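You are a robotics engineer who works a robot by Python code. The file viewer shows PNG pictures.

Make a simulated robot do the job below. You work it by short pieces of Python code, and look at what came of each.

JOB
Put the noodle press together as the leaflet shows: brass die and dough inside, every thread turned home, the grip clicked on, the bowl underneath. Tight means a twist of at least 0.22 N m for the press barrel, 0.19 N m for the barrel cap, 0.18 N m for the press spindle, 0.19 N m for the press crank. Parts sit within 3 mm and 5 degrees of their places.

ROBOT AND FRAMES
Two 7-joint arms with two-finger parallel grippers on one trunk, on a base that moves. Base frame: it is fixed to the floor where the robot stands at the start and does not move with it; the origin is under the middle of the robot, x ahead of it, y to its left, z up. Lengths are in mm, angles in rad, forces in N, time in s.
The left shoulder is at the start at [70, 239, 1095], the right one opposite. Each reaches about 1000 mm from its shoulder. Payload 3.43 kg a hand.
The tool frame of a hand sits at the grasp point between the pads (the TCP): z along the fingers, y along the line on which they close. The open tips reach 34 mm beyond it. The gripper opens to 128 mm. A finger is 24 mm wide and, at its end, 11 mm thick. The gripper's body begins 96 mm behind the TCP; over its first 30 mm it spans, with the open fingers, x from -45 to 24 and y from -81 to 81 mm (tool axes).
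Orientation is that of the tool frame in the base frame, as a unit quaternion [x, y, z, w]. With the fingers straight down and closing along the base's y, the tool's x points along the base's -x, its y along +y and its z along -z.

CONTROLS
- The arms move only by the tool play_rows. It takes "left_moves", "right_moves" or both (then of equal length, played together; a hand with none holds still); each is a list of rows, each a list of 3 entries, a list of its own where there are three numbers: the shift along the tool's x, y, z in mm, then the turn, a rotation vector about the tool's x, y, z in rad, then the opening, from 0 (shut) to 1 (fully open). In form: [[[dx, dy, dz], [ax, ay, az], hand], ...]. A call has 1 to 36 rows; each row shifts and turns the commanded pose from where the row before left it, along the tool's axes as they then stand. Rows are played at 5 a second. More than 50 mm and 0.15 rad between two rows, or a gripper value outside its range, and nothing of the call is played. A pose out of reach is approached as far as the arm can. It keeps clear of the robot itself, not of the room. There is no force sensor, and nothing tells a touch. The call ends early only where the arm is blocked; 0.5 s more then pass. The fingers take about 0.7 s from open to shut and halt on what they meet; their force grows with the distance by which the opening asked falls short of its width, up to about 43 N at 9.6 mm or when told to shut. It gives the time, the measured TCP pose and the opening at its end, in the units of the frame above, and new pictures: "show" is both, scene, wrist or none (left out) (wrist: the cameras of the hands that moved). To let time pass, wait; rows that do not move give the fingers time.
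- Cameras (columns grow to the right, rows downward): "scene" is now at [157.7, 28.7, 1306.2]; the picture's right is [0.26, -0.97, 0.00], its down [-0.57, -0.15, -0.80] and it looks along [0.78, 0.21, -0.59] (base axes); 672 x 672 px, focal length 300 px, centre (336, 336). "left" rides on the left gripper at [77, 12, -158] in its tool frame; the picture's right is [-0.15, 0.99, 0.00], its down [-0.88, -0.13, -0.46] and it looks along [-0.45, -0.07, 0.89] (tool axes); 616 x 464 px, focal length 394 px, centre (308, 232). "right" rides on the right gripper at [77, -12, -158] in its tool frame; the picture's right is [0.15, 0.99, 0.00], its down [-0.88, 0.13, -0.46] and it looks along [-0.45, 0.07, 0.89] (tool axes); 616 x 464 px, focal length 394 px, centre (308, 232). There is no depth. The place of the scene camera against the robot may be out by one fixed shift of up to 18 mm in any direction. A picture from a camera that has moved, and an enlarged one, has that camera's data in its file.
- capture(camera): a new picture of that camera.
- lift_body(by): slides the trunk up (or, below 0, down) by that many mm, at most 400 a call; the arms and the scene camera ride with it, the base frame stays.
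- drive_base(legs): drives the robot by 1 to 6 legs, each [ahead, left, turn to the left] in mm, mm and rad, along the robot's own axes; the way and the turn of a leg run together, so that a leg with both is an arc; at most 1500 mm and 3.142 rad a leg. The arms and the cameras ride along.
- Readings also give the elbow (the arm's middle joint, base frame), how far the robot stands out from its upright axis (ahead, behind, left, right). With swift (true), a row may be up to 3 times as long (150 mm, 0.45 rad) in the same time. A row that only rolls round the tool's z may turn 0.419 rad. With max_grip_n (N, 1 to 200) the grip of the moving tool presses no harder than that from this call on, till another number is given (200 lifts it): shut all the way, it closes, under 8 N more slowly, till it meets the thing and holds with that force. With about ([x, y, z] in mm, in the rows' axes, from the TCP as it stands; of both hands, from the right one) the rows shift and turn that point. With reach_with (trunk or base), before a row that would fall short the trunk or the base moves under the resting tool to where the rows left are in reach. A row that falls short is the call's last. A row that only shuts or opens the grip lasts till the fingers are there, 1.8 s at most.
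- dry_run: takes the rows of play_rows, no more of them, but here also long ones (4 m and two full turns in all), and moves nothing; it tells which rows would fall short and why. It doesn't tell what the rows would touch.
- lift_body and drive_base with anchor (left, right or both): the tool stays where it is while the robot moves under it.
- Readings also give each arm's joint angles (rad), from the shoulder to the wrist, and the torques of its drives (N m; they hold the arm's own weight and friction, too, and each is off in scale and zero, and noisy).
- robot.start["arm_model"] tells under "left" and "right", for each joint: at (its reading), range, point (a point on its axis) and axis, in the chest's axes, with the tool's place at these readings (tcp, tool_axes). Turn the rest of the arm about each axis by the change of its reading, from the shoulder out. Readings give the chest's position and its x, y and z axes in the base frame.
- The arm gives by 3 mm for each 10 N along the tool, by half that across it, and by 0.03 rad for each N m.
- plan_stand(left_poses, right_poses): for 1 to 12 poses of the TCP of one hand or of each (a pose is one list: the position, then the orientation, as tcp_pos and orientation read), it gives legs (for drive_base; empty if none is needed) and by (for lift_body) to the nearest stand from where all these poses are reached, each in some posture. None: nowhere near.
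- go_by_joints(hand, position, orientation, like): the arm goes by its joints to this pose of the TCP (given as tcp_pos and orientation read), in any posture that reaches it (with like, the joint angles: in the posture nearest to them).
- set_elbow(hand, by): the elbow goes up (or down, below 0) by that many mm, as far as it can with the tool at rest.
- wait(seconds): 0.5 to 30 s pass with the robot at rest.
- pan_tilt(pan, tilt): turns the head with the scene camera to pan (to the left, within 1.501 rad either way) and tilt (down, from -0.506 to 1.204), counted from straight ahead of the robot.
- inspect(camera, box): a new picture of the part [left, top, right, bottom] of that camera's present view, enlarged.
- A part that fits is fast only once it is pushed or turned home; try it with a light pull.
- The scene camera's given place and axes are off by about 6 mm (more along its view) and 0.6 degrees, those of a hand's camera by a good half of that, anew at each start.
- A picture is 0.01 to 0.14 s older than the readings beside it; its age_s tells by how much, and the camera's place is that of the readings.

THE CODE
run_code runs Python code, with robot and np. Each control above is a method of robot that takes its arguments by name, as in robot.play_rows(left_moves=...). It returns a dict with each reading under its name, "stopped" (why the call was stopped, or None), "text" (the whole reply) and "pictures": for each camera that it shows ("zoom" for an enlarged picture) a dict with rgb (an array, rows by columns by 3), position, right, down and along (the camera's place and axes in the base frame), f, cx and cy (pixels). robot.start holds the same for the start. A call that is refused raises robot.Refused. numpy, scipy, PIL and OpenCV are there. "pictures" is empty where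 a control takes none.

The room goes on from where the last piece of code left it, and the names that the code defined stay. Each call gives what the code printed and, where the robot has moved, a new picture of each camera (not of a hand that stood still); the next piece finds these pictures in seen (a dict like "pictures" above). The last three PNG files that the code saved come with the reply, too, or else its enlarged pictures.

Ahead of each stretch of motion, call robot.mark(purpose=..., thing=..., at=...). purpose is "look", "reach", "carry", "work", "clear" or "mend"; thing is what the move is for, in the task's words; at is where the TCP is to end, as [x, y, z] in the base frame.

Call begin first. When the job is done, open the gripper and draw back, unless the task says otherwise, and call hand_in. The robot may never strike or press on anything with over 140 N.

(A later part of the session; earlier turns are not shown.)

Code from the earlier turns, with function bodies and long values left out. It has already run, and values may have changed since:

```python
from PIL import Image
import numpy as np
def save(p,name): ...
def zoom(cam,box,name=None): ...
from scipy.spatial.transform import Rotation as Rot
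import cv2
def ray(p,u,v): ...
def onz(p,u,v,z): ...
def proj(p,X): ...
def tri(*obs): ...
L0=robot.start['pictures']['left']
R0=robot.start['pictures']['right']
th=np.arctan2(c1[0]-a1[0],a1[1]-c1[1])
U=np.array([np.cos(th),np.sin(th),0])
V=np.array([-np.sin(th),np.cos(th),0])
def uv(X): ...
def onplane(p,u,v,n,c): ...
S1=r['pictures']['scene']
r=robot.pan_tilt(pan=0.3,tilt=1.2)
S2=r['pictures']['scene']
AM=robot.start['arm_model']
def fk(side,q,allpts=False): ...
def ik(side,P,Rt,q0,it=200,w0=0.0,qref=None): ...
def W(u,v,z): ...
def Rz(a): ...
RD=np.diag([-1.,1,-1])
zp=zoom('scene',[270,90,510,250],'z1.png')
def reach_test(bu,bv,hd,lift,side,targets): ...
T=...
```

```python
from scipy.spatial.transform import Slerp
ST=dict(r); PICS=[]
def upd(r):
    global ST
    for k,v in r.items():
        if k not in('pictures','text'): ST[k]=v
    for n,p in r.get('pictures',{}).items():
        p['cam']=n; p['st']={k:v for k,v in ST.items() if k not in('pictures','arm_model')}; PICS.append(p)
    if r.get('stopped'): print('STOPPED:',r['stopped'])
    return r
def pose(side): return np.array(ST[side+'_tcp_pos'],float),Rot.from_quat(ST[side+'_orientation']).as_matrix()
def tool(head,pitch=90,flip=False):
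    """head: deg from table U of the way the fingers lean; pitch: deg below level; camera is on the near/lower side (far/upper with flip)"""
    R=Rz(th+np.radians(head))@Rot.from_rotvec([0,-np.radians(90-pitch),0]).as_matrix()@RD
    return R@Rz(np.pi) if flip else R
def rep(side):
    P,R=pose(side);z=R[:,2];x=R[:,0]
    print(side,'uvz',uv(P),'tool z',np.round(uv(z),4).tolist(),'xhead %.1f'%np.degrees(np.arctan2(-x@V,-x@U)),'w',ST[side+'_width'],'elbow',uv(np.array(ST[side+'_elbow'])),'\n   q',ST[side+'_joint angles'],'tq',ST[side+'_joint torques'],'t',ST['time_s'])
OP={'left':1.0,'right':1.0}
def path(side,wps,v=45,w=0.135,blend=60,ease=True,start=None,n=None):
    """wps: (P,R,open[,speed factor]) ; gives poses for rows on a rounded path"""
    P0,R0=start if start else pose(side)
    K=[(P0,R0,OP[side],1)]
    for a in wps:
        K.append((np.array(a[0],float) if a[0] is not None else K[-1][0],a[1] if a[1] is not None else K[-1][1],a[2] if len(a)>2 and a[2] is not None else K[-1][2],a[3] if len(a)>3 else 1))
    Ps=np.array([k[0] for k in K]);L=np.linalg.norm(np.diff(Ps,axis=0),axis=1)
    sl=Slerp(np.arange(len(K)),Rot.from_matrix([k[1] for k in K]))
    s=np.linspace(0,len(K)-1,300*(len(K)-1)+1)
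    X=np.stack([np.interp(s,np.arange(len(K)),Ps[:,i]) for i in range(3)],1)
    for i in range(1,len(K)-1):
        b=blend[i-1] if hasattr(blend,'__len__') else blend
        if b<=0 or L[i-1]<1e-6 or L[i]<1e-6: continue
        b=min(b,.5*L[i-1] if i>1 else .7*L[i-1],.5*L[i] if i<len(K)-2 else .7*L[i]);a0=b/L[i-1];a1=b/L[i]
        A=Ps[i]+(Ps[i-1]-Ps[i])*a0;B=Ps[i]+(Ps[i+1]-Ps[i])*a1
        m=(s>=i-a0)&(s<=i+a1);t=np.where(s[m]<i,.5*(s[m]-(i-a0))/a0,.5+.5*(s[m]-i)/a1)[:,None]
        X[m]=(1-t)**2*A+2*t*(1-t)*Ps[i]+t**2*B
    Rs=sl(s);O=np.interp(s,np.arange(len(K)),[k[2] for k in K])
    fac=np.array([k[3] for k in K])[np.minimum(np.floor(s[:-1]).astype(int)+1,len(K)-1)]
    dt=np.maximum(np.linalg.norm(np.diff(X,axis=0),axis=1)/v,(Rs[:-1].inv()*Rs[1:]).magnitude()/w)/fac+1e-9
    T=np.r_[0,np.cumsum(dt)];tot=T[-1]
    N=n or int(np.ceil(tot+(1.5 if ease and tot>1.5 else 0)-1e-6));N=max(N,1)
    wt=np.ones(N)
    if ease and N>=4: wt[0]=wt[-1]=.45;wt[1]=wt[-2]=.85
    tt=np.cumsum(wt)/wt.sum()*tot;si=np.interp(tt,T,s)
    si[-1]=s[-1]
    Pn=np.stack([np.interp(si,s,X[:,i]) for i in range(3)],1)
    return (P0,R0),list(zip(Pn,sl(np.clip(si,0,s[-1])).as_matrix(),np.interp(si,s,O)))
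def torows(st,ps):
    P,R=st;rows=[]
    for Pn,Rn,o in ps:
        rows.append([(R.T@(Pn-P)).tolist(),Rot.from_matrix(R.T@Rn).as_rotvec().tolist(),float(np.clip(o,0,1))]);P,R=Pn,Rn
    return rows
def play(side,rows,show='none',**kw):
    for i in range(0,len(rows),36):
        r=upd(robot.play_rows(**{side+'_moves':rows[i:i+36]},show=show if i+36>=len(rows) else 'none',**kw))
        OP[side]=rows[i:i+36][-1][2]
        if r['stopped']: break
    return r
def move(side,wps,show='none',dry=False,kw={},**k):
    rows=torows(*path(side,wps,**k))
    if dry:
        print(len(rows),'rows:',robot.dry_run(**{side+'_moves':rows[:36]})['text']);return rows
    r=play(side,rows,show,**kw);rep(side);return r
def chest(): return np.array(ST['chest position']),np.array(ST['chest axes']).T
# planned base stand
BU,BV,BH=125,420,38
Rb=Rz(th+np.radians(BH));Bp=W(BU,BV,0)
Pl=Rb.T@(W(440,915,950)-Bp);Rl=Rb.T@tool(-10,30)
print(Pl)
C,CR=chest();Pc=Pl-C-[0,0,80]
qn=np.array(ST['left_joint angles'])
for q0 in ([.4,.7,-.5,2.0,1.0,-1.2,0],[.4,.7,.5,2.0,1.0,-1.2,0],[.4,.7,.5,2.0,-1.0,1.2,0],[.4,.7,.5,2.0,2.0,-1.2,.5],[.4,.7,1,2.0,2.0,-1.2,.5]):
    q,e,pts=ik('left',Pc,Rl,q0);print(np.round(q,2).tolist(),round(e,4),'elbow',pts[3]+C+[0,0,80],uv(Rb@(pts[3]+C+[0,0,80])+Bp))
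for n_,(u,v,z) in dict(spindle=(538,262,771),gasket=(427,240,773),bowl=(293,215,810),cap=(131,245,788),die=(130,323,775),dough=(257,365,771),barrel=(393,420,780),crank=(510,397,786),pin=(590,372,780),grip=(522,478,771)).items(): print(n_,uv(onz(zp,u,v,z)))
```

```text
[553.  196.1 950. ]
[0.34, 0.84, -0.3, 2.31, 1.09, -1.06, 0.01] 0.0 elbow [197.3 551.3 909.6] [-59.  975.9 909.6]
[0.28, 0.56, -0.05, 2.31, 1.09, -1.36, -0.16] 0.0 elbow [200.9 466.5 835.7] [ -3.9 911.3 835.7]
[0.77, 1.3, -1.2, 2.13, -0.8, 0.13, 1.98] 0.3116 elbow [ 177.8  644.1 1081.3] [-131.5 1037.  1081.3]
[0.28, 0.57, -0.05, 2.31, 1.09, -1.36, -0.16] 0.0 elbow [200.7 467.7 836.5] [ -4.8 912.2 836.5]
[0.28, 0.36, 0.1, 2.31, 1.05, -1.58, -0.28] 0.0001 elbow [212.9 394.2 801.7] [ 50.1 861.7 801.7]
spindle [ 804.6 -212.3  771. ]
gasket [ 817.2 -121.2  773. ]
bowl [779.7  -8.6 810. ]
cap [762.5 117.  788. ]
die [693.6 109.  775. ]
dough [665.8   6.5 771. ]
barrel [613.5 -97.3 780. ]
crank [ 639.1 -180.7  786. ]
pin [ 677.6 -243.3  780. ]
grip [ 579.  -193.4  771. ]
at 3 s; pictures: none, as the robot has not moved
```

```python
qp,e,pts=ik('left',Pc,Rl,[.3,.6,-.1,2.3,1.09,-1.3,-.1])
for t in np.linspace(0,1,11):
    P,R,pts,_=fk('left',qn+(qp-qn)*t,True);o=C+[0,0,80]
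    print(round(t,1),'tcp',uv(P+o),'tip',uv(P+o+R[:,2]*34),'wrist',uv(pts[5]+o),'elbow',uv(pts[3]+o))
move('left',[(Pl-[0,0,80],Rl)],dry=True);
```

```text
0.0 tcp [ 548.5  295.7 1200.6] tip [ 548.8  295.6 1166.6] wrist [ 546.7  295.7 1436.5] elbow [ 282.8  507.  1448.5]
0.1 tcp [ 549.5  344.1 1169.5] tip [ 551.5  342.1 1135.6] wrist [ 535.2  358.  1404.5] elbow [ 262.1  557.4 1399.2]
0.2 tcp [ 548.7  377.6 1129.9] tip [ 552.5  373.5 1096.3] wrist [ 522.8  406.1 1362.6] elbow [ 244.2  596.7 1340.6]
0.3 tcp [ 548.3  394.4 1085.1] tip [ 553.7  388.  1052.1] wrist [ 511.2  438.5 1313.9] elbow [ 230.7  623.4 1275. ]
0.4 tcp [ 549.7  393.4 1039.2] tip [ 556.7  384.7 1007.1] wrist [ 501.5  454.3 1261.9] elbow [ 222.5  636.8 1205. ]
0.5 tcp [553.6 375.  996.2] tip [562.1 363.6 965.3] wrist [ 494.3  453.7 1210.5] elbow [ 220.3  636.3 1133.4]
0.6 tcp [559.7 340.2 960.2] tip [569.8 326.1 931. ] wrist [ 489.5  437.7 1163.3] elbow [ 224.   621.8 1063.2]
0.7 tcp [567.2 291.2 935.1] tip [578.8 274.3 908. ] wrist [ 486.3  408.2 1123.3] elbow [233.4 594.  997.1]
0.8 tcp [574.4 230.9 923.8] tip [587.5 211.1 899.4] wrist [ 483.4  367.7 1093.1] elbow [247.5 553.7 937.8]
0.9 tcp [579.3 162.9 928.5] tip [593.7 140.4 907.4] wrist [ 479.5  319.1 1074.5] elbow [265.1 502.2 887.8]
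1.0 tcp [579.5  91.6 950. ] tip [594.9  66.5 933. ] wrist [ 472.9  265.9 1068. ] elbow [284.4 441.4 848.8]
12 rows: every row is in reach
at 3 s; pictures: scene
```

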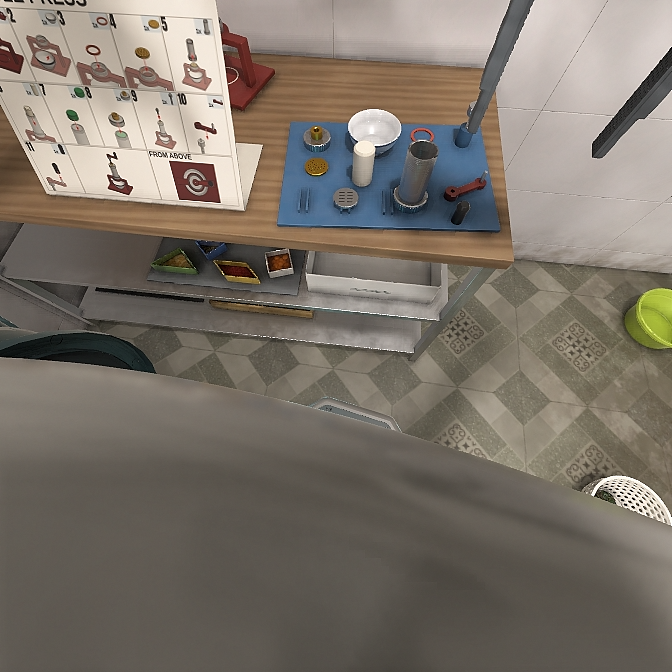

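```python
def leafdist(X):
    q=uv(X);a=np.array([557,766.]);b=np.array([712,1033.]);p=np.array([q[0],q[2]])
    t=np.clip((p-a)@(b-a)/((b-a)@(b-a)),0,1);d=np.linalg.norm(p-a-t*(b-a));dv=max(238-q[1],q[1]-668,0)
    return np.hypot(d,dv)
def handpts(P,R,op=1.0):
    y=64*op+14
    L=[(x,s*y,z) for x in(-12,12) for s in(-1,1) for z in(34,0,-40,-96)]+[(x,s*95,z) for x in(-45,30) for s in(-1,1) for z in(-96,-160)]+[(105,s,z) for s in(-35,35) for z in (-135,-180)]
    return P+np.array(L)@R.T
def leg_for(a,b):
    """a,b: (u,v,heading deg) in table axes"""
    d=Rz(-np.radians(a[2]))[:2,:2]@(np.array(b[:2])-a[:2]);t=np.radians(b[2]-a[2])
    if abs(t)<1e-4:return [d[0],d[1],0]
    M=np.array([[np.sin(t),-(1-np.cos(t))],[1-np.cos(t),np.sin(t)]])/t
    x=np.linalg.solve(M,d);return [float(x[0]),float(x[1]),float(t)]
def arc(a,leg,s):
    t=leg[2]*s;M=np.array([[np.sin(t),-(1-np.cos(t))],[1-np.cos(t),np.sin(t)]])/t if abs(t)>1e-6 else np.eye(2)
    d=Rz(np.radians(a[2]))[:2,:2]@M@np.array(leg[:2])*s
    return (a[0]+d[0],a[1]+d[1],a[2]+np.degrees(t))
Pl=Rb.T@(W(425,915,1000)-Bp);Rl=Rb.T@tool(-8,28);Pc=Pl-C-[0,0,80]
qp,e,pts=ik('left',Pc,Rl,[.3,.7,-.2,2.3,1.09,-1.3,-.1]);print(Pl,np.round(qp,2).tolist(),e)
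o=C+[0,0,80];elL=pts[3]+o
print('swing',[round(min(leafdist(x) for x in handpts(fk('left',qn+(qp-qn)*t)[0]+o,fk('left',qn+(qp-qn)*t)[1]))) for t in np.linspace(0,1,11)])
a=(0,0,-np.degrees(th)+.17)
Pr,Rr=pose('right');Pr=Pr+[0,0,80];elR=np.array(ST['right_elbow'])+[0,0,80]
for mids in ([],[(20,200,22)]):
    seq=[a]+mids+[(BU,BV,BH)]
    for s0,s1 in zip(seq,seq[1:]):
        lg=leg_for(s0,s1);print('leg',lg)
        for s in np.linspace(0.2,1,5):
            b=arc(s0,lg,s);Rq=Rz(th+np.radians(b[2]));Bq=W(b[0],b[1],0)
            print('  ',np.array(b),'L',round(min(leafdist(x) for x in handpts(Bq+Rq@Pl,Rq@Rl))),'R',round(min(leafdist(x) for x in handpts(Bq+Rq@Pr,Rq@Rr))),'elR',uv(Bq+Rq@elR),'elL',uv(Bq+Rq@elL))
```

```text
[ 541.2  205.4 1000. ] [0.34, 0.71, -0.08, 2.39, 1.13, -1.29, 0.02] 3.2168716984120877e-07
swing [192, 170, 147, 122, 95, 67, 42, 22, 11, 40, 94]
leg [228.37373968688792, 389.48313738012956, 0.8443465472938809]
   [52.9 73.  -0.7] L 6 R 228 elR [ 496.8 -346.8 1280.9] elL [269.2 586.8 879.1]
   [ 92.8 153.9   9. ] L 14 R 107 elR [ 601.  -185.4 1280.9] elL [219.7 696.7 879.1]
   [118.5 240.4  18.6] L 47 R 61 elR [ 676.5   -8.7 1280.9] elL [152.4 796.8 879.1]
   [129.4 329.9  28.3] L 148 R 60 elR [ 721.2  178.2 1280.9] elL [ 69.2 884.1 879.1]
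   [125. 420.  38.] L 265 R 82 elR [ 733.9  369.9 1280.9] elL [-27.4 956.2 879.1]
leg [40.68675511849521, 199.5922207215381, 0.5650938669747883]
   [13.  38.6 -3.9] L 30 R 300 elR [ 432.8 -405.4 1280.9] elL [257.7 539.4 879.1]
   [21.6 78.4  2.6] L 46 R 220 elR [ 488.8 -315.4 1280.9] elL [208.2 603.6 879.1]
   [ 25.7 118.9   9. ] L 72 R 171 elR [ 534.3 -219.7 1280.9] elL [151.9 661.8 879.1]
   [ 25.1 159.6  15.5] L 108 R 170 elR [ 568.7 -119.5 1280.9] elL [ 89.3 713.3 879.1]
   [ 20. 200.  22.] L 154 R 144 elR [ 591.5  -16.  1280.9] elL [ 21.3 757.4 879.1]
leg [201.58703638600332, 138.4750909774509, 0.2792526803190927]
   [ 45.9 241.5  25.2] L 164 R 125 elR [ 628.6   57.7 1280.9] elL [ 16.  798.1 879.1]
   [ 69.4 284.4  28.4] L 198 R 109 elR [ 661.4  133.4 1280.9] elL [  8.5 838.5 879.1]
   [ 90.4 328.5  31.6] L 202 R 96 elR [ 690.   210.9 1280.9] elL [ -1.3 878.4 879.1]
   [109.  373.8  34.8] L 225 R 88 elR [ 714.2  289.8 1280.9] elL [-13.3 917.6 879.1]
   [125. 420.  38.] L 265 R 82 elR [ 733.9  369.9 1280.9] elL [-27.4 956.2 879.1]
at 3 s; pictures: none, as the robot has not moved
```

```python
LIFT=130
Pl=Rb.T@(W(415,920,1035)-Bp);Rl=Rb.T@tool(-8,30);o=C+[0,0,LIFT]
qp,e,pts=ik('left',Pl-o,Rl,[.3,.7,-.2,2.3,1.09,-1.3,-.1]);print(Pl,np.round(qp,2).tolist(),e)
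sw=[round(min(leafdist(x) for x in handpts(fk('left',qn+(qp-qn)*t)[0]+o,fk('left',qn+(qp-qn)*t)[1]))) for t in np.linspace(0,1,21)];print(sw)
if min(sw)>35:
    robot.mark(purpose='reach',thing='press stand (left hand made ready to steady it)',at=Pl.tolist())
    upd(robot.lift_body(by=LIFT))
    r=upd(robot.go_by_joints(hand='left',position=Pl.tolist(),orientation=Rot.from_matrix(Rl).as_quat().tolist(),like=qp.tolist()))
    print(r['text'])
```

```text
[ 536.4  215.5 1035. ] [0.31, 0.73, -0.07, 2.38, 1.14, -1.28, 0.0] 9.219020555069911e-05
[229, 217, 203, 189, 175, 160, 147, 134, 120, 106, 93, 80, 67, 57, 47, 40, 36, 34, 45, 74, 102]
at 3 s; pictures: none, as the robot has not moved
```

```python
robot.mark(purpose='reach',thing='press stand (left hand made ready to steady it)',at=Pl.tolist())
upd(robot.lift_body(by=LIFT))
r=upd(robot.go_by_joints(hand='left',position=Pl.tolist(),orientation=Rot.from_matrix(Rl).as_quat().tolist(),like=qp.tolist()))
print(r['text'])
```

```text
time_s: 9.8
left_tcp_pos: [537.5, 215.0, 1034.9]
left_orientation: [0.337, 0.798, -0.195, 0.46]
left_width: 128.0
left_joint angles: [0.66, 1.208, -0.745, 2.396, 1.023, -0.735, 0.36]
left_joint torques: [12.36, 12.53, 9.16, 2.4, -0.35, 0.78, 0.07]
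left_elbow: [194.3, 631.8, 1106.0]
right_tcp_pos: [514.2, -88.0, 1162.0]
right_orientation: [0.001, 1.0, -0.001, 0.0]
right_width: 127.9
right_joint angles: [1.829, 0.496, -1.415, 1.925, -1.258, 1.747, -1.667]
right_joint torques: [23.36, 0.69, 9.22, -3.05, -0.24, 0.02, 0.16]
right_elbow: [446.9, -416.1, 1331.5]
trunk travel left (down, up): [-705.0, 235.0]
robot x, y, heading: [-0.1, -1.1, 0.003]
stands out: [615.0, 299.0, 714.0, 484.0]
chest position: [4.4, 0.8, 1226.1]
chest axes: [[1.0, 0.0, -0.0035], [0.0, 1.0, -0.001], [0.0035, 0.001, 1.0]]
head pan, tilt: [0.3, 1.203]
at 10 s; pictures: scene, right, left
```

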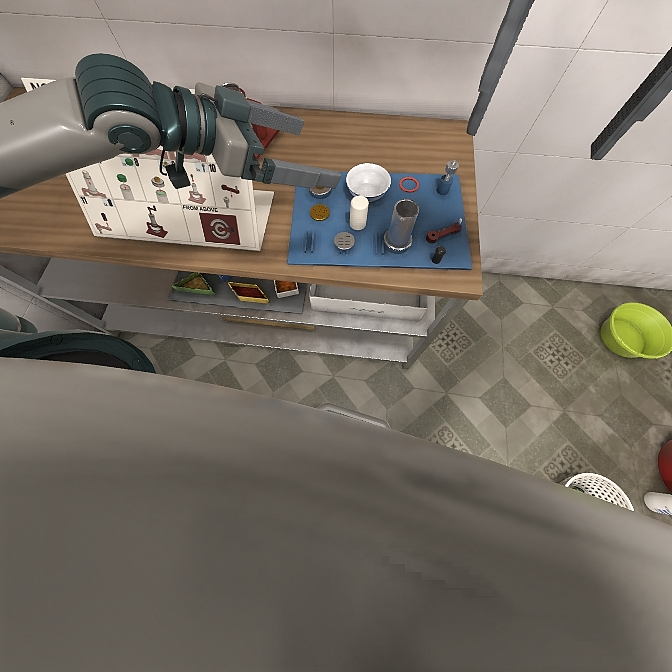

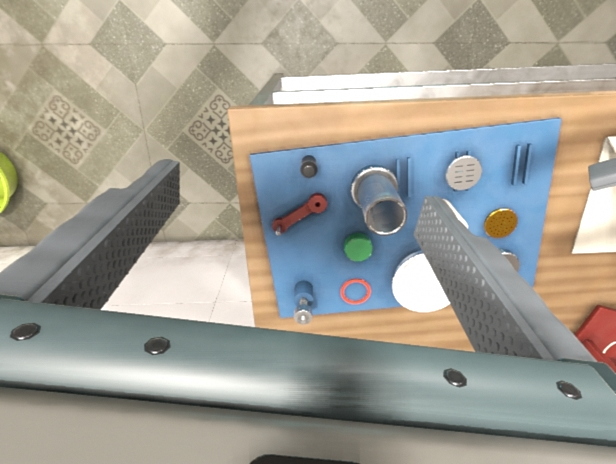

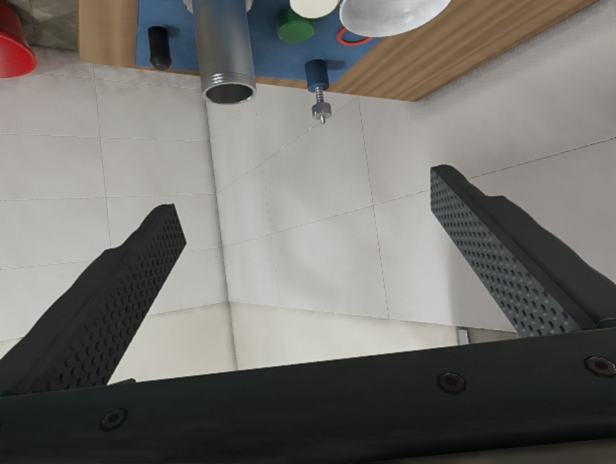

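```python
def zoom(cam,box,name=None):
    r=robot.inspect(camera=cam,box=[int(round(b)) for b in box]); p=r['pictures']['zoom']
    p['cam']=cam;p['st']={k:v for k,v in ST.items() if k not in('pictures','arm_model')}
    if name: save(p,name)
    return p
A1=zoom('scene',[375,155,485,275],'z1.png');A2=zoom('right',[250,140,430,330],'z2.png');A3=zoom('left',[140,0,400,130],'z3.png')
A4=zoom('scene',[290,155,400,265]);A5=zoom('right',[390,130,570,320])
S3=seen['scene'];R3=seen['right'];L3=seen['left']
```

```text
at 10 s; pictures: z1.png, z2.png, z3.png
```

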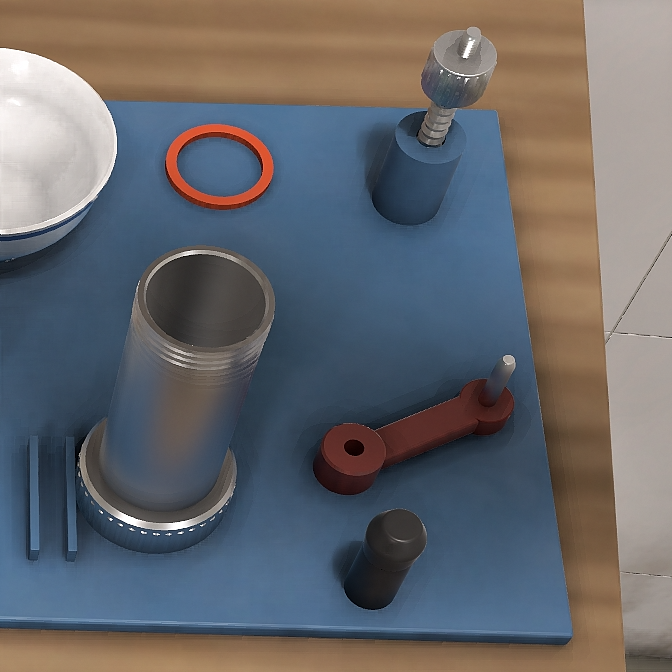

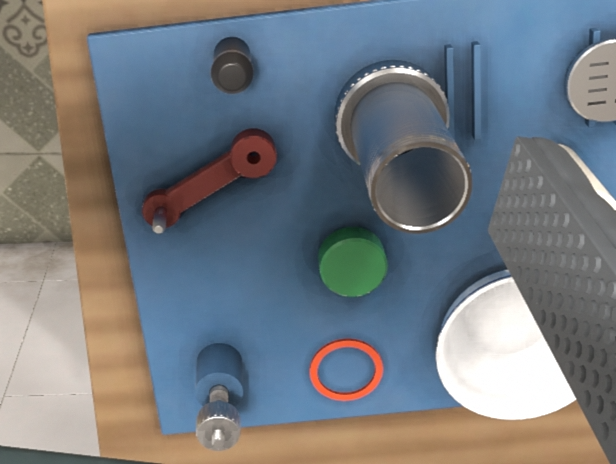

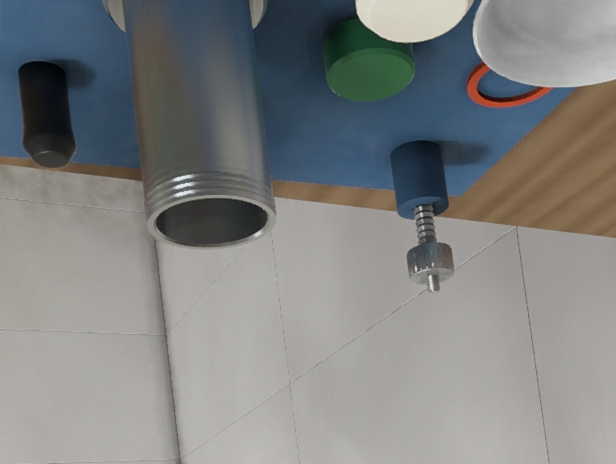

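```python
def T2(n,*o):
    X,e=tri(*o);print(n,uv(X),e);return X
for n,a,b,c in [('barrel top',(205,299),(420,183),(210,221)),('spindle tip',(473,33),(219,436),(433,290)),('grip top',(398,527),(231,74),(49,161)),('mat far right',(497,111),(162,434),(465,193)),('gasket',(220,164),(346,370),(512,86))]:
    X=T2(n+' LR',(A2,*b),(A3,*c));o,d=ray(A1,*a);M=np.eye(3)-np.outer(d,d);print('    scene ray misses by',uv(M@(X-o)),' radius scale',)
T2('piston',(A2,352,268),(A3,372,71))
T2('crank hole',(A1,354,447),(A2,254,157));T2('pin',(A1,508,360),(A2,158,228))
print(uv(onz(A2,89,34,771)),uv(onz(A1,572,637,771)))
```

```text
barrel top LR [615.1 -92.1 882.2] [1.2 1.2]
    scene ray misses by [-2.1  3.1 -2.7]  radius scale
spindle tip LR [ 791.2 -200.3  861. ] [0.9 0.9]
    scene ray misses by [-2.4  7.2 -6. ]  radius scale
grip top LR [ 574.1 -185.3  817.3] [3.1 3.1]
    scene ray misses by [ 0.7  4.4 -0.9]  radius scale
mat far right LR [ 859.4 -245.8  772.2] [0.2 0.2]
    scene ray misses by [-0.4  8.1 -3.8]  radius scale
gasket LR [ 803.3 -115.1  778.4] [0.5 0.5]
    scene ray misses by [-1.2  4.2 -2.2]  radius scale
piston [ 716.5 -113.8  787.1] [1.8 1.8]
crank hole [ 634.  -176.4  795.2] [3.2 3.2]
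pin [ 666.9 -234.2  818.8] [3.4 3.4]
[ 565.1 -267.7  771. ] [ 562.3 -279.   771. ]
at 10 s; pictures: none, as the robot has not moved
```

```python
BV=400
a=(0,-1,-np.degrees(th)+.17)
Pl,Rl=pose('left');Pr,Rr=pose('right');elR=np.array(ST['right_elbow']);elL=np.array(ST['left_elbow'])
def simdrive(seq):
    legs=[];mL=mR=1e9;uR=vL=0
    for s0,s1 in zip(seq,seq[1:]):
        lg=leg_for(s0,s1);legs.append(lg)
        for s in np.linspace(0.05,1,20):
            b=arc(s0,lg,s);Rq=Rz(th+np.radians(b[2]));Bq=W(b[0],b[1],0)
            mL=min(mL,min(leafdist(x) for x in handpts(Bq+Rq@Pl,Rq@Rl)));mR=min(mR,min(leafdist(x) for x in handpts(Bq+Rq@Pr,Rq@Rr)))
            uR=max(uR,uv(Bq+Rq@elR)[0]);vL=max(vL,uv(Bq+Rq@elL)[1])
    print(round(mL),round(mR),round(uR),round(vL));return legs,mL
legs,m=simdrive([a,(BU,BV,BH)])
if m<35: legs,m=simdrive([a,(40,190,20),(BU,BV,BH)])
robot.mark(purpose='reach',thing='press stand',at=(W(BU,BV,0)+Rb@Pr).tolist())
upd(robot.pan_tilt(pan=-0.62,tilt=0.62))
r=upd(robot.drive_base(legs=legs));print(r['text']);rep('left');rep('right')
b=r['robot x, y, heading'];print(uv(np.array([b[0],b[1],0])),np.degrees(b[2]-th))
```

```text
28 103 733 1017
47 118 733 1017
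time_s: 15.0
left_tcp_pos: [253.7, 950.6, 1033.5]
left_orientation: [-0.012, 0.866, 0.004, 0.499]
left_width: 128.0
left_joint angles: [0.661, 1.208, -0.745, 2.395, 1.025, -0.735, 0.36]
left_joint torques: [11.69, 13.5, 9.26, 2.61, -0.34, 0.96, 0.09]
left_elbow: [-283.5, 982.7, 1105.8]
right_tcp_pos: [461.4, 729.7, 1161.1]
right_orientation: [-0.399, 0.917, -0.003, -0.001]
right_width: 127.9
right_joint angles: [1.827, 0.494, -1.415, 1.923, -1.258, 1.747, -1.667]
right_joint torques: [23.23, 0.15, 9.72, -2.97, -0.04, 0.13, 0.1]
right_elbow: [655.5, 456.2, 1331.8]
trunk travel left (down, up): [-706.0, 234.0]
robot x, y, heading: [48.0, 407.3, 0.825]
stands out: [616.0, 299.0, 716.0, 482.0]
chest position: [49.3, 414.7, 1224.9]
chest axes: [[0.6801, 0.7331, -0.0043], [-0.7331, 0.6801, -0.0021], [0.0014, 0.0046, 1.0]]
head pan, tilt: [-0.618, 0.62]
left uvz [ 423.4  888.1 1033.5] tool z [0.8538, -0.1397, -0.5015] xhead -8.6 w 128.0 elbow [ -98.8 1018.  1105.8] 
   q [0.661, 1.208, -0.745, 2.395, 1.025, -0.735, 0.36] tq [11.69, 13.5, 9.26, 2.61, -0.34, 0.96, 0.09] t 15.0
right uvz [ 587.2  632.9 1161.1] tool z [-0.0006, -0.0063, -1.0] xhead 36.5 w 127.9 elbow [ 727.9  328.5 1331.8] 
   q [1.827, 0.494, -1.415, 1.923, -1.258, 1.747, -1.667] tq [23.23, 0.15, 9.72, -2.97, -0.04, 0.13, 0.1] t 15.0
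[121.7 391.6   0. ] 36.72152449191038
at 15 s; pictures: scene, right, left
```

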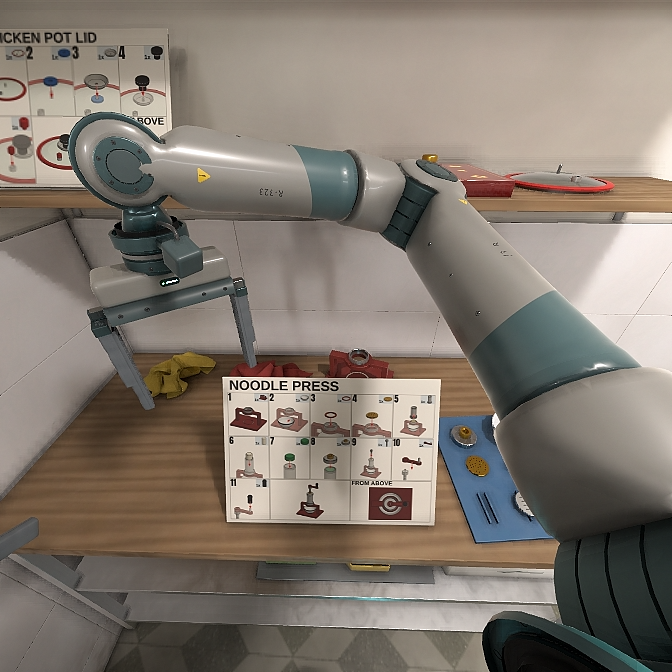

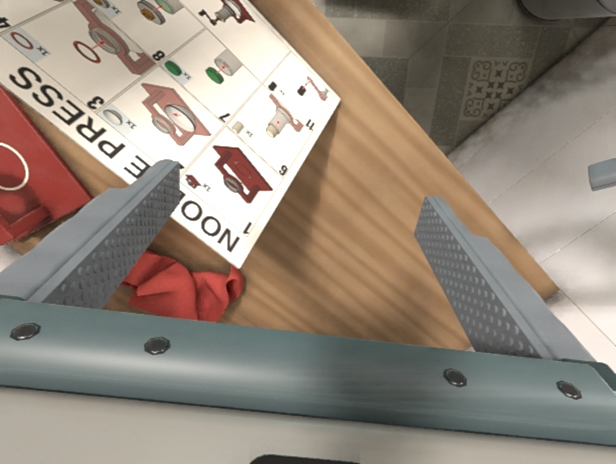

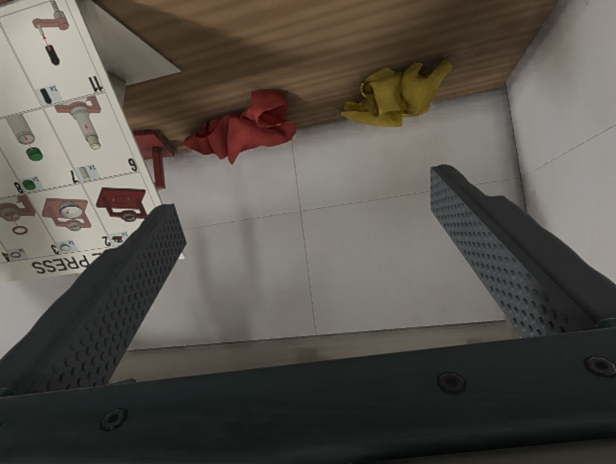

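```python
S4=seen['scene'];R4=seen['right'];L4=seen['left']
B1=zoom('scene',[320,325,400,405],'z1.png');B2=zoom('left',[60,0,320,200],'z2.png');B3=zoom('right',[0,70,270,330],'z3.png')
print('shelf',[uv(onz(S4,u,v,1333)) for u,v in [(0,192),(300,192),(660,196)]])
```

```text
shelf [array([ 845.8, 1043.3, 1333. ]), array([ 869.4,  509.3, 1333. ]), array([ 860.9, -130.8, 1333. ])]
at 15 s; pictures: z1.png, z2.png, z3.png
```

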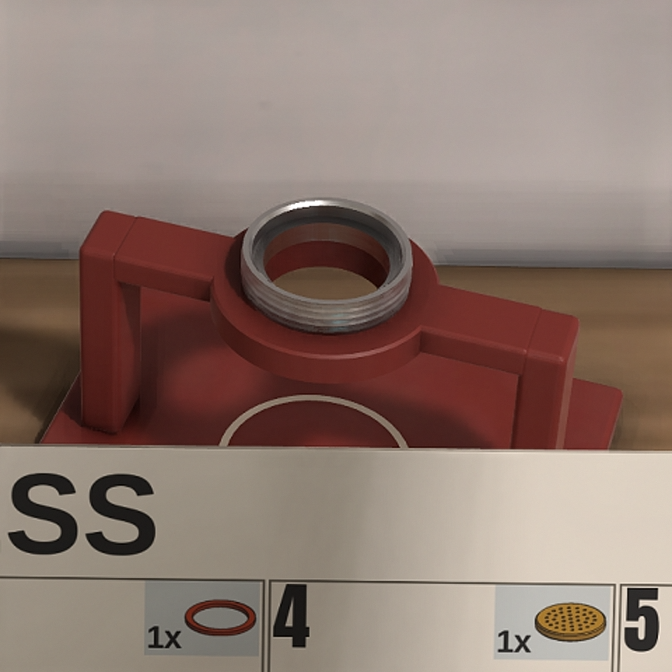

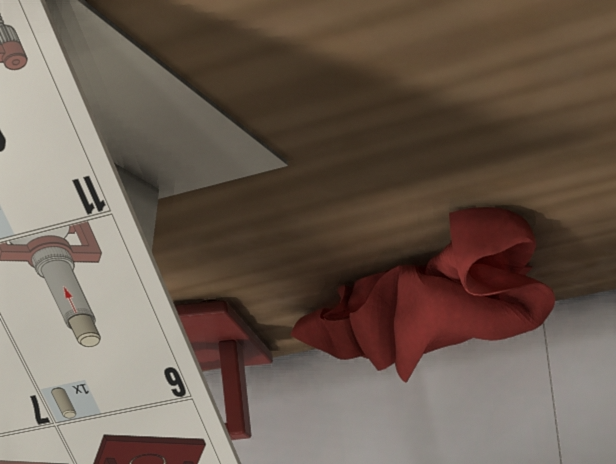

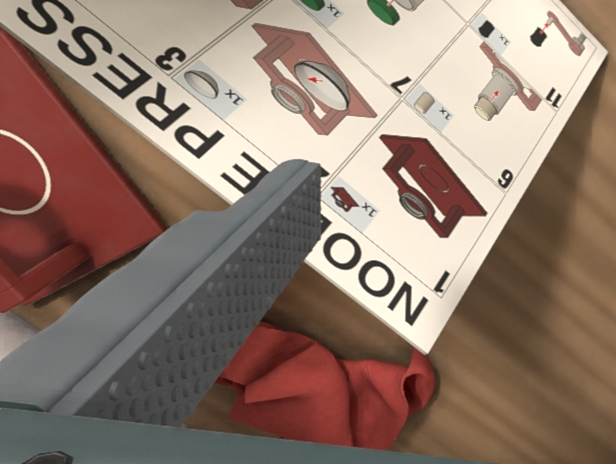

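```python
T2('plate near-left top',(B3,163,228),(B2,221,308))
T2('post far-outer top',(B1,103,211),(B2,250,438));T2('post near-outer top',(B1,80,250),(B2,232,439))
T2('leaflet top left',(B3,428,353),(L4,184,259),(S4,223,378))
T2('leaflet bottom left',(B3,607,52),(S4,226,521))
T2('cloth peak',(B2,405,380),(B3,241,390))
print('leaf base corner',uv(onz(B2,288,165,770)),'strut',uv(onz(B2,158,187,770)))
print('cloth front',uv(onz(B2,480,207,768)),uv(onz(B2,555,290,768)),uv(onz(B2,295,328,768)),uv(onz(B2,400,265,768)),'yellow',uv(onz(L4,450,60,768)),uv(onz(L4,345,100,768)),uv(onz(L4,385,68,768)))
for z in (870,880):
    print(z,[uv(onz(B1,*a,z)) for a in [(103,211),(80,250),(578,318),(572,358),(136,217),(115,256),(541,310),(525,350)]])
for z in (885,895):
    c=[onz(B1,*a,z) for a in [(241,250),(412,254),(327,197),(326,306)]];print(z,uv(np.mean(c,0)),np.linalg.norm(c[0]-c[1]),np.linalg.norm(c[2]-c[3]))
print('ring',[uv(onz(B3,*a,780)) for a in [(0,131),(49,175),(0,213)]], uv(onz(B1,313,397,780)))
print('wall',uv(onz(L4,508,88,768)),uv(onz(L4,556,0,768)),uv(onz(R4,558,291,768)),uv(onz(R4,323,0,768)))
```

```text
plate near-left top [911.9 499.9 782.3] [3.1 3.1]
post far-outer top [993.8 456.7 870.8] [2.2 2.2]
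post near-outer top [959.1 462.7 878.5] [0.2 0.2]
leaflet top left [ 700.4  660.2 1032.5] [3.3 1.7 4.6]
leaflet bottom left [561.6 668.2 739.3] [3.1 3.1]
cloth peak [943.9 633.3 857. ] [3.9 3.9]
leaf base corner [744.4 661.4 770. ] strut [732.7 579.  770. ]
cloth front [863.1 742.9 768. ] [1067.9  743.5  768. ] [1027.6  496.8  768. ] [934.1 648.2 768. ] yellow [ 909.  1042.3  768. ] [984.  861.7 768. ] [885.1 940.3 768. ]
870 [array([991.9, 455.5, 870. ]), array([969.3, 463. , 870. ]), array([936.7, 290.1, 870. ]), array([915.9, 294.6, 870. ]), array([988.7, 443.5, 870. ]), array([966.3, 450.5, 870. ]), array([940.6, 302.4, 870. ]), array([919.6, 310.1, 870. ])]
880 [array([979.2, 455.1, 880. ]), array([957.1, 462.5, 880. ]), array([925. , 292.6, 880. ]), array([904.6, 297.1, 880. ]), array([976.1, 443.2, 880. ]), array([954.1, 450.1, 880. ]), array([928.9, 304.6, 880. ]), array([908.2, 312.2, 880. ])]
885 [952.6 376.7 885. ] 59.184422302767445 59.81883710417599
895 [940.3 377.7 895. ] 58.11611143087627 58.73907470157359
ring [array([934.5, 369.2, 780. ]), array([940.6, 413.1, 780. ]), array([999.4, 400.1, 780. ])] [992.8 375.2 780. ]
wall [1101.2 1175.2  768. ] [ 799.9 1157.6  768. ] [ 512.1 1151.6  768. ] [498. 562. 768.]
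at 15 s; pictures: none, as the robot has not moved
```

```python
robot.mark(purpose='reach',thing='press stand',at=W(952,378,870).tolist())
wp=[(W(752,545,1115),tool(12),.9),(W(775,505,990),tool(-8),.82),(W(825,465,965),tool(-35),.8)]
st,ps=path('right',wp,blend=45)
print([round(min(leafdist(x) for x in handpts(P,R,o))) for P,R,o in ps])
print([ (round(uv(P)[0]),round(P[2]+236)) for P,R,o in ps])
move('right',wp,blend=45,dry=True);
```

```text
[105, 85, 70, 60, 39, 32, 43, 48, 52, 46, 44, 44]
[(604, 1392), (637, 1383), (675, 1373), (713, 1362), (746, 1341), (761, 1303), (769, 1261), (783, 1230), (794, 1219), (807, 1210), (819, 1204), (825, 1201)]
12 rows: every row is in reach
at 15 s; pictures: scene
```

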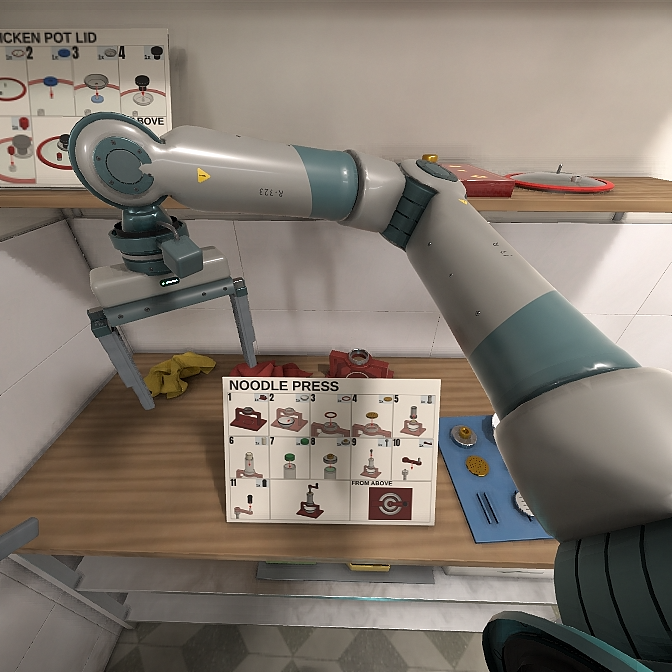

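```python
r=move('right',wp,blend=45,show='both');R5=r['pictures']['right'];S5=r['pictures']['scene']
```

```text
right uvz [825.7 460.1 965.8] tool z [-0.0018, 0.0008, -1.0] xhead -35.0 w 102.0 elbow [ 737.4  131.9 1217.2] 
   q [1.548, 0.976, -1.599, 1.744, -1.592, 1.525, -1.122] tq [22.06, 0.09, 10.68, 0.41, -0.01, -0.03, 0.15] t 18.5
at 19 s; pictures: scene, right
```

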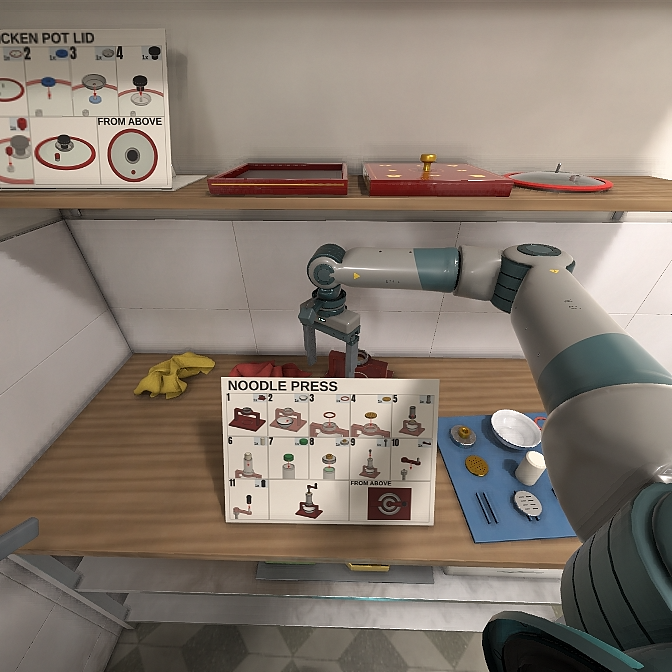

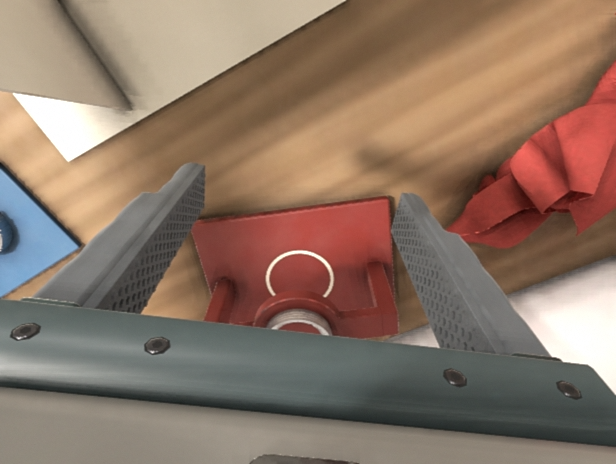

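```python
C1=zoom('right',[180,180,410,353],'z1.png')
def fitcirc(p,pts,z):
    X=np.array([onz(p,u,v,z) for u,v in pts])[:,:2]
    A=np.c_[2*X,np.ones(len(X))];s=np.linalg.lstsq(A,(X**2).sum(1),rcond=None)[0]
    rr=np.sqrt(s[2]+s[0]**2+s[1]**2);res=np.linalg.norm(X-s[:2],axis=1)-rr
    return np.array([s[0],s[1],z]),rr,res.std()
def circ(c,rad,n=72,R=np.eye(3)):
    a=np.linspace(0,2*np.pi,n,endpoint=False);return np.asarray(c)+np.c_[rad*np.cos(a),rad*np.sin(a),0*a]@R.T
def overlay(p,items,name,sc=1.5):
    im=cv2.resize(p['rgb'],None,fx=sc,fy=sc,interpolation=cv2.INTER_CUBIC).copy()
    cols=[(0,255,0),(255,255,0),(0,255,255),(255,0,255),(255,128,0)]
    for i,X in enumerate(items):
        for u,v in np.atleast_2d(proj(p,X)):
            if abs(u)<1e4 and abs(v)<1e4: cv2.circle(im,(int(round(u*sc*16-8)),int(round(v*sc*16-8))),16,cols[i%5],-1,cv2.LINE_AA,4)
    Image.fromarray(im).save(name)
g=C1['rgb'].astype(int);m=(g[...,1]>150)&(g[...,2]>130);m[:170]=0;m[318:]=0;m[:,:200]=0;m[:,440:]=0
ys,xs=np.nonzero(m)
for z in (776,780,784): print(z,fitcirc(C1,list(zip(xs+.5,ys+.5)),z),uv(fitcirc(C1,list(zip(xs+.5,ys+.5)),z)[0]))
```

```text
776 (array([877.8, 551.6, 776. ]), np.float64(34.228586969301254), np.float64(1.0423604050194784)) [963.9 381.6 776. ]
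780 (array([875.2, 552.4, 780. ]), np.float64(33.8369555394424), np.float64(1.0304340845959292)) [961.6 382.9 780. ]
784 (array([872.7, 553.3, 784. ]), np.float64(33.445324109589784), np.float64(1.0185077641723723)) [959.2 384.2 784. ]
at 19 s; pictures: z1.png
```

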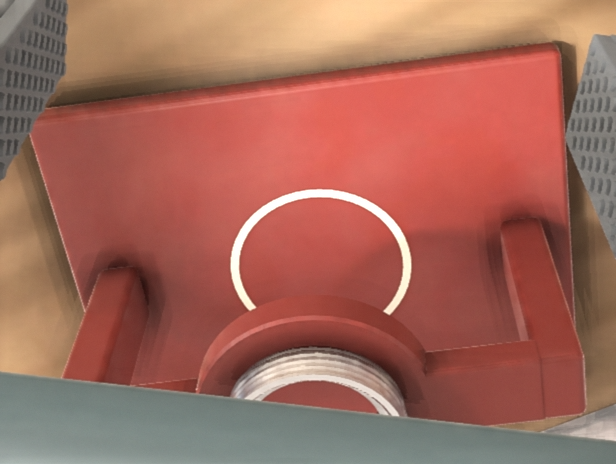

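```python
a=onz(C1,556,55,781);b=onz(C1,31,131,781);d=uv(a-b);print(uv(a),uv(b),np.linalg.norm(d),np.degrees(np.arctan2(d[0],d[1])))
SA=-np.degrees(np.arctan2(d[0],d[1]))
r=move('right',[(W(960,382,945),tool(SA-90),.8)],show='both');R6=r['pictures']['right']
C2=zoom('right',[170,130,450,340],'z1.png');C3=zoom('scene',[320,315,400,395],'z2.png')
```

```text
[918.2 498.3 781. ] [860.2 315.8 781. ] 191.45324062958164 17.636122121903636
right uvz [960.8 384.2 944.5] tool z [-0.0041, 0.0069, -1.0] xhead -107.4 w 102.0 elbow [ 732.5  128.9 1205.3] 
   q [1.491, 0.986, -1.555, 1.29, -1.593, 1.503, -0.326] tq [22.35, 1.88, 10.0, -0.02, -0.08, -0.11, 0.11] t 21.2
at 21 s; pictures: scene, right, z1.png, z2.png
```

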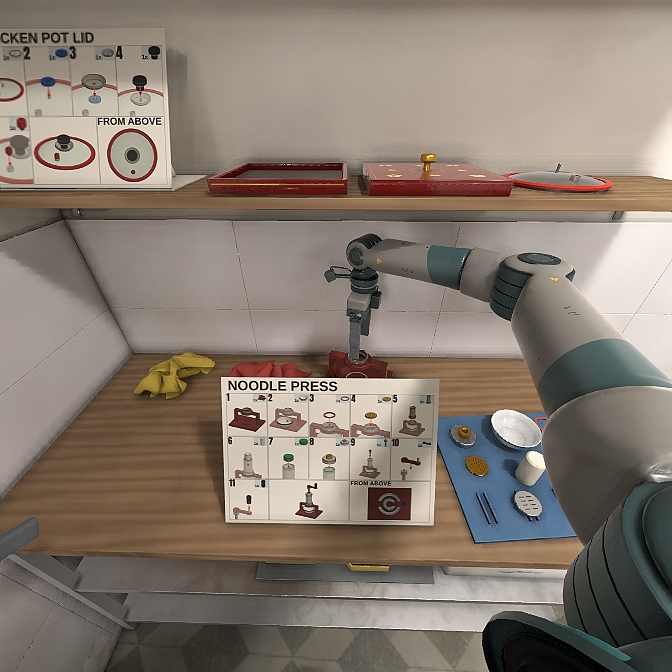

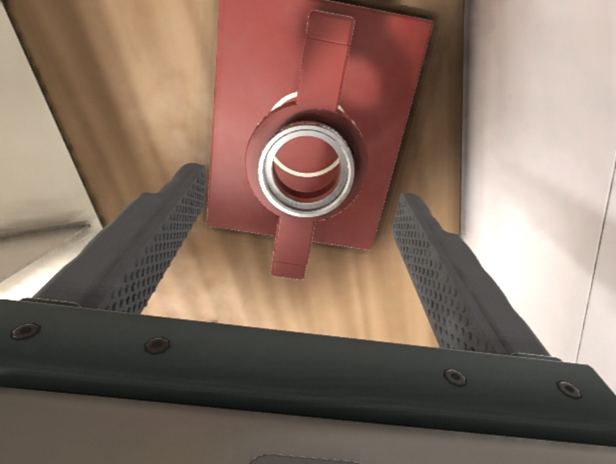

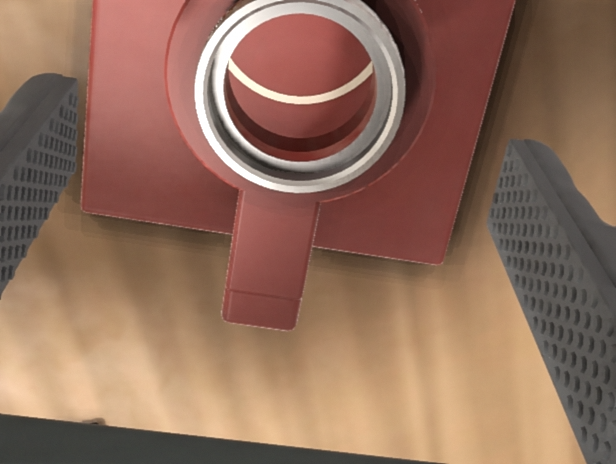

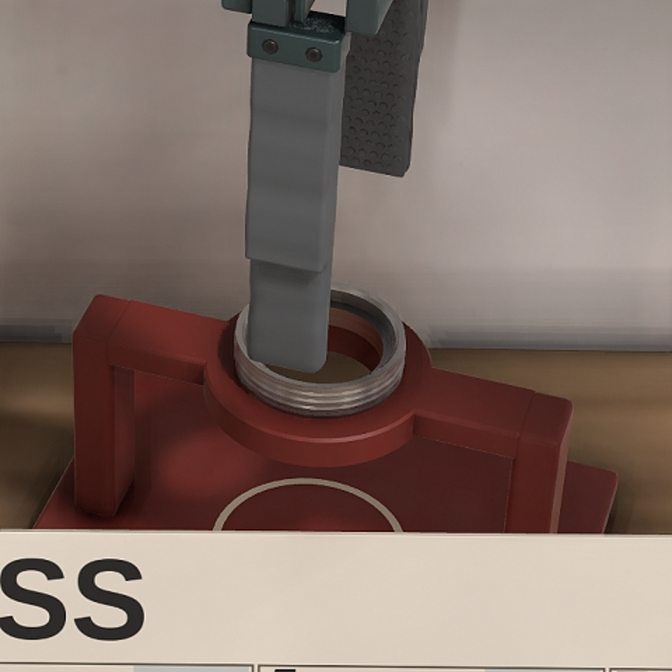

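```python
def camR(p): return np.array([p['right'],p['down'],p['along']]).T
def tpose(p):
    s=p['st'];c=p['cam'];return np.array(s[c+'_tcp_pos']),Rot.from_quat(s[c+'_orientation']).as_matrix()
for p,nm in ((R0,'right'),(L0,'left')): p['cam']=nm;p['st']=robot.start
for p in [R0,A2,B3,C1,C2]:
    P,R=tpose(p);print(R.T@(p['position']-P),np.round(Rot.from_matrix(R.T@camR(p)).as_rotvec(),4).tolist())
P,R=pose('right')
print([proj(C2,P+R@np.array([x,y,34])) for y in(-51,51) for x in (12,-12)])
C4=zoom('right',[230,0,450,165],'z1.png');C5=zoom('right',[235,110,385,222],'z2.png');C6=zoom('right',[150,145,250,220],'z3.png');C7=zoom('right',[370,175,470,250])
```

```text
[  76.9  -13.  -159.6] [-0.3904, -0.3329, 1.3929]
[  75.8  -12.3 -158.6] [-0.3889, -0.3356, 1.3946]
[  77.7  -15.8 -159.1] [-0.3918, -0.3363, 1.3933]
[  76.2  -11.  -159.6] [-0.3905, -0.3365, 1.3956]
[  76.3  -10.1 -159.9] [-0.3892, -0.3371, 1.3973]
[array([87.2, 64.5]), array([ 84.1, 160. ]), array([519.3, 125. ]), array([494.6, 214.5])]
at 21 s; pictures: z1.png, z2.png, z3.png
```

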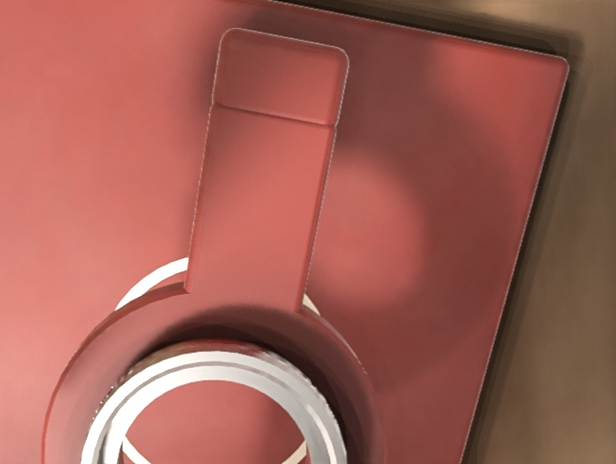

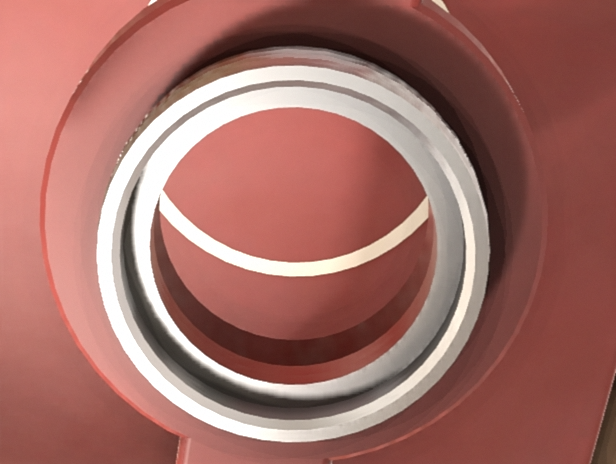

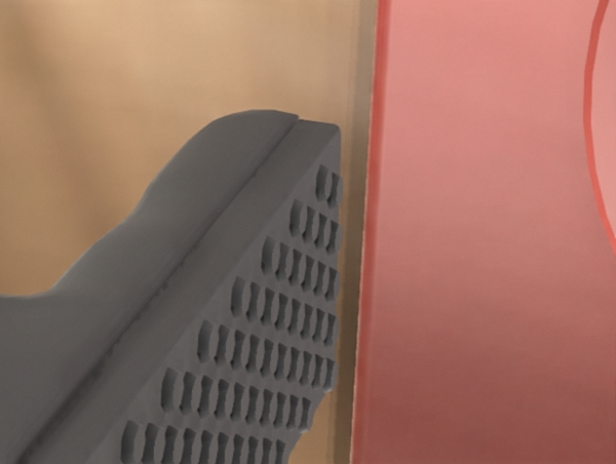

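```python
from scipy.optimize import least_squares
def fitcirc3(obs,x0):
    """obs: [(picture,[(u,v)..])]; level circle; x=(x,y,z,r)"""
    def f(x): return np.concatenate([[np.linalg.norm(onz(p,u,v,x[2])[:2]-x[:2])-x[3] for u,v in pts] for p,pts in obs])
    s=least_squares(f,x0);return s.x,np.sqrt((s.fun**2).mean())
x,e=fitcirc3([(C1,list(zip(xs+.5,ys+.5))[::20]),(C5,[(162,197),(210,243),(295,269),(370,252),(428,207)]),(C4,[(185,265),(150,279),(120,303),(312,303)])],[*W(961,383,781),34]);print('plate ring',uv(x[:3]),x[3],e)
for z in (880,885,890):
    c,rr,e=fitcirc(C5,[(97,265),(489,250),(295,66),(295,442),(150,389),(440,385),(150,135),(437,125)],z);print('collar',uv(c),rr,e)
for z in (868,873,878):
    c,rr,e=fitcirc(C5,[(41,215),(547,215),(75,85),(80,345),(175,433),(500,365),(150,5)],z);print('ring',uv(c),rr,e)
T2('beam seam',(C1,541,341),(C4,214,101));T2('plate corner',(C1,31,131),(C2,82,211));T2('ring/beam',(C1,427,372),(C4,186,291))
for z in (873,):print([uv(onz(p,*a,z)) for p,a in [(C4,(221,27)),(C4,(350,48)),(C4,(214,101)),(C4,(337,126)),(C2,(222,322)),(C2,(296,331)),(C2,(226,290)),(C2,(301,299))]])
print([uv(onz(p,*a,781)) for p,a in [(C4,(570,60)),(C2,(82,212)),(C2,(443,266))]])
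```

```text
plate ring [959.8 384.  782.9] 33.47290405670186 1.0843953557782762
collar [960.7 385.2 880. ] 28.46194079394663 0.3922557621039841
collar [961.  386.9 885. ] 27.829171990153316 0.38353509153693105
collar [961.3 388.5 890. ] 27.196403186386114 0.374814420969976
ring [960.9 386.9 868. ] 38.553125999951426 0.29727448043951915
ring [961.2 388.5 873. ] 37.73942557783193 0.2910002195607044
ring [961.5 390.  878. ] 36.92572515571282 0.2847259586818376
beam seam [972.1 457.8 856.9] [0.3 0.3]
plate corner [858.6 319.8 786.2] [1.2 1.2]
ring/beam [960.6 423.1 865.3] [0.8 0.8]
[array([975.5, 469.9, 873. ]), array([998.5, 462.8, 873. ]), array([972.3, 458.1, 873. ]), array([994.7, 450.3, 873. ]), array([923.8, 313.8, 873. ]), array([946.5, 306.8, 873. ]), array([927.4, 325.2, 873. ]), array([950. , 318.4, 873. ])]
[array([1063.9,  452.7,  781. ]), array([856.9, 318.5, 781. ]), array([1003. ,  269.5,  781. ])]
at 21 s; pictures: none, as the robot has not moved
```

```python
robot.mark(purpose='reach',thing='press stand',at=W(961,384.5,860).tolist())
def grip(side,o,n=1,show='none',**kw):
    r=play(side,[[[0,0,0],[0,0,0],o]]*n,show,**kw);return r
rows=torows(*path('right',[(W(961,384.5,860),tool(SA-90),.75)],v=30))
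r=play('right',rows+[[[0,0,0],[0,0,0],0]],'wrist');rep('right');R7=r['pictures']['right']
```

```text
right uvz [962.5 382.  859.7] tool z [0.0068, -0.0076, -0.9999] xhead -108.0 w 79.9 elbow [ 731.5  138.4 1171.5] 
   q [1.381, 0.955, -1.609, 1.239, -1.623, 1.349, -0.323] tq [23.51, 3.08, 9.14, 0.73, 0.18, 0.41, 0.14] t 23.4
at 23 s; pictures: scene, right
```

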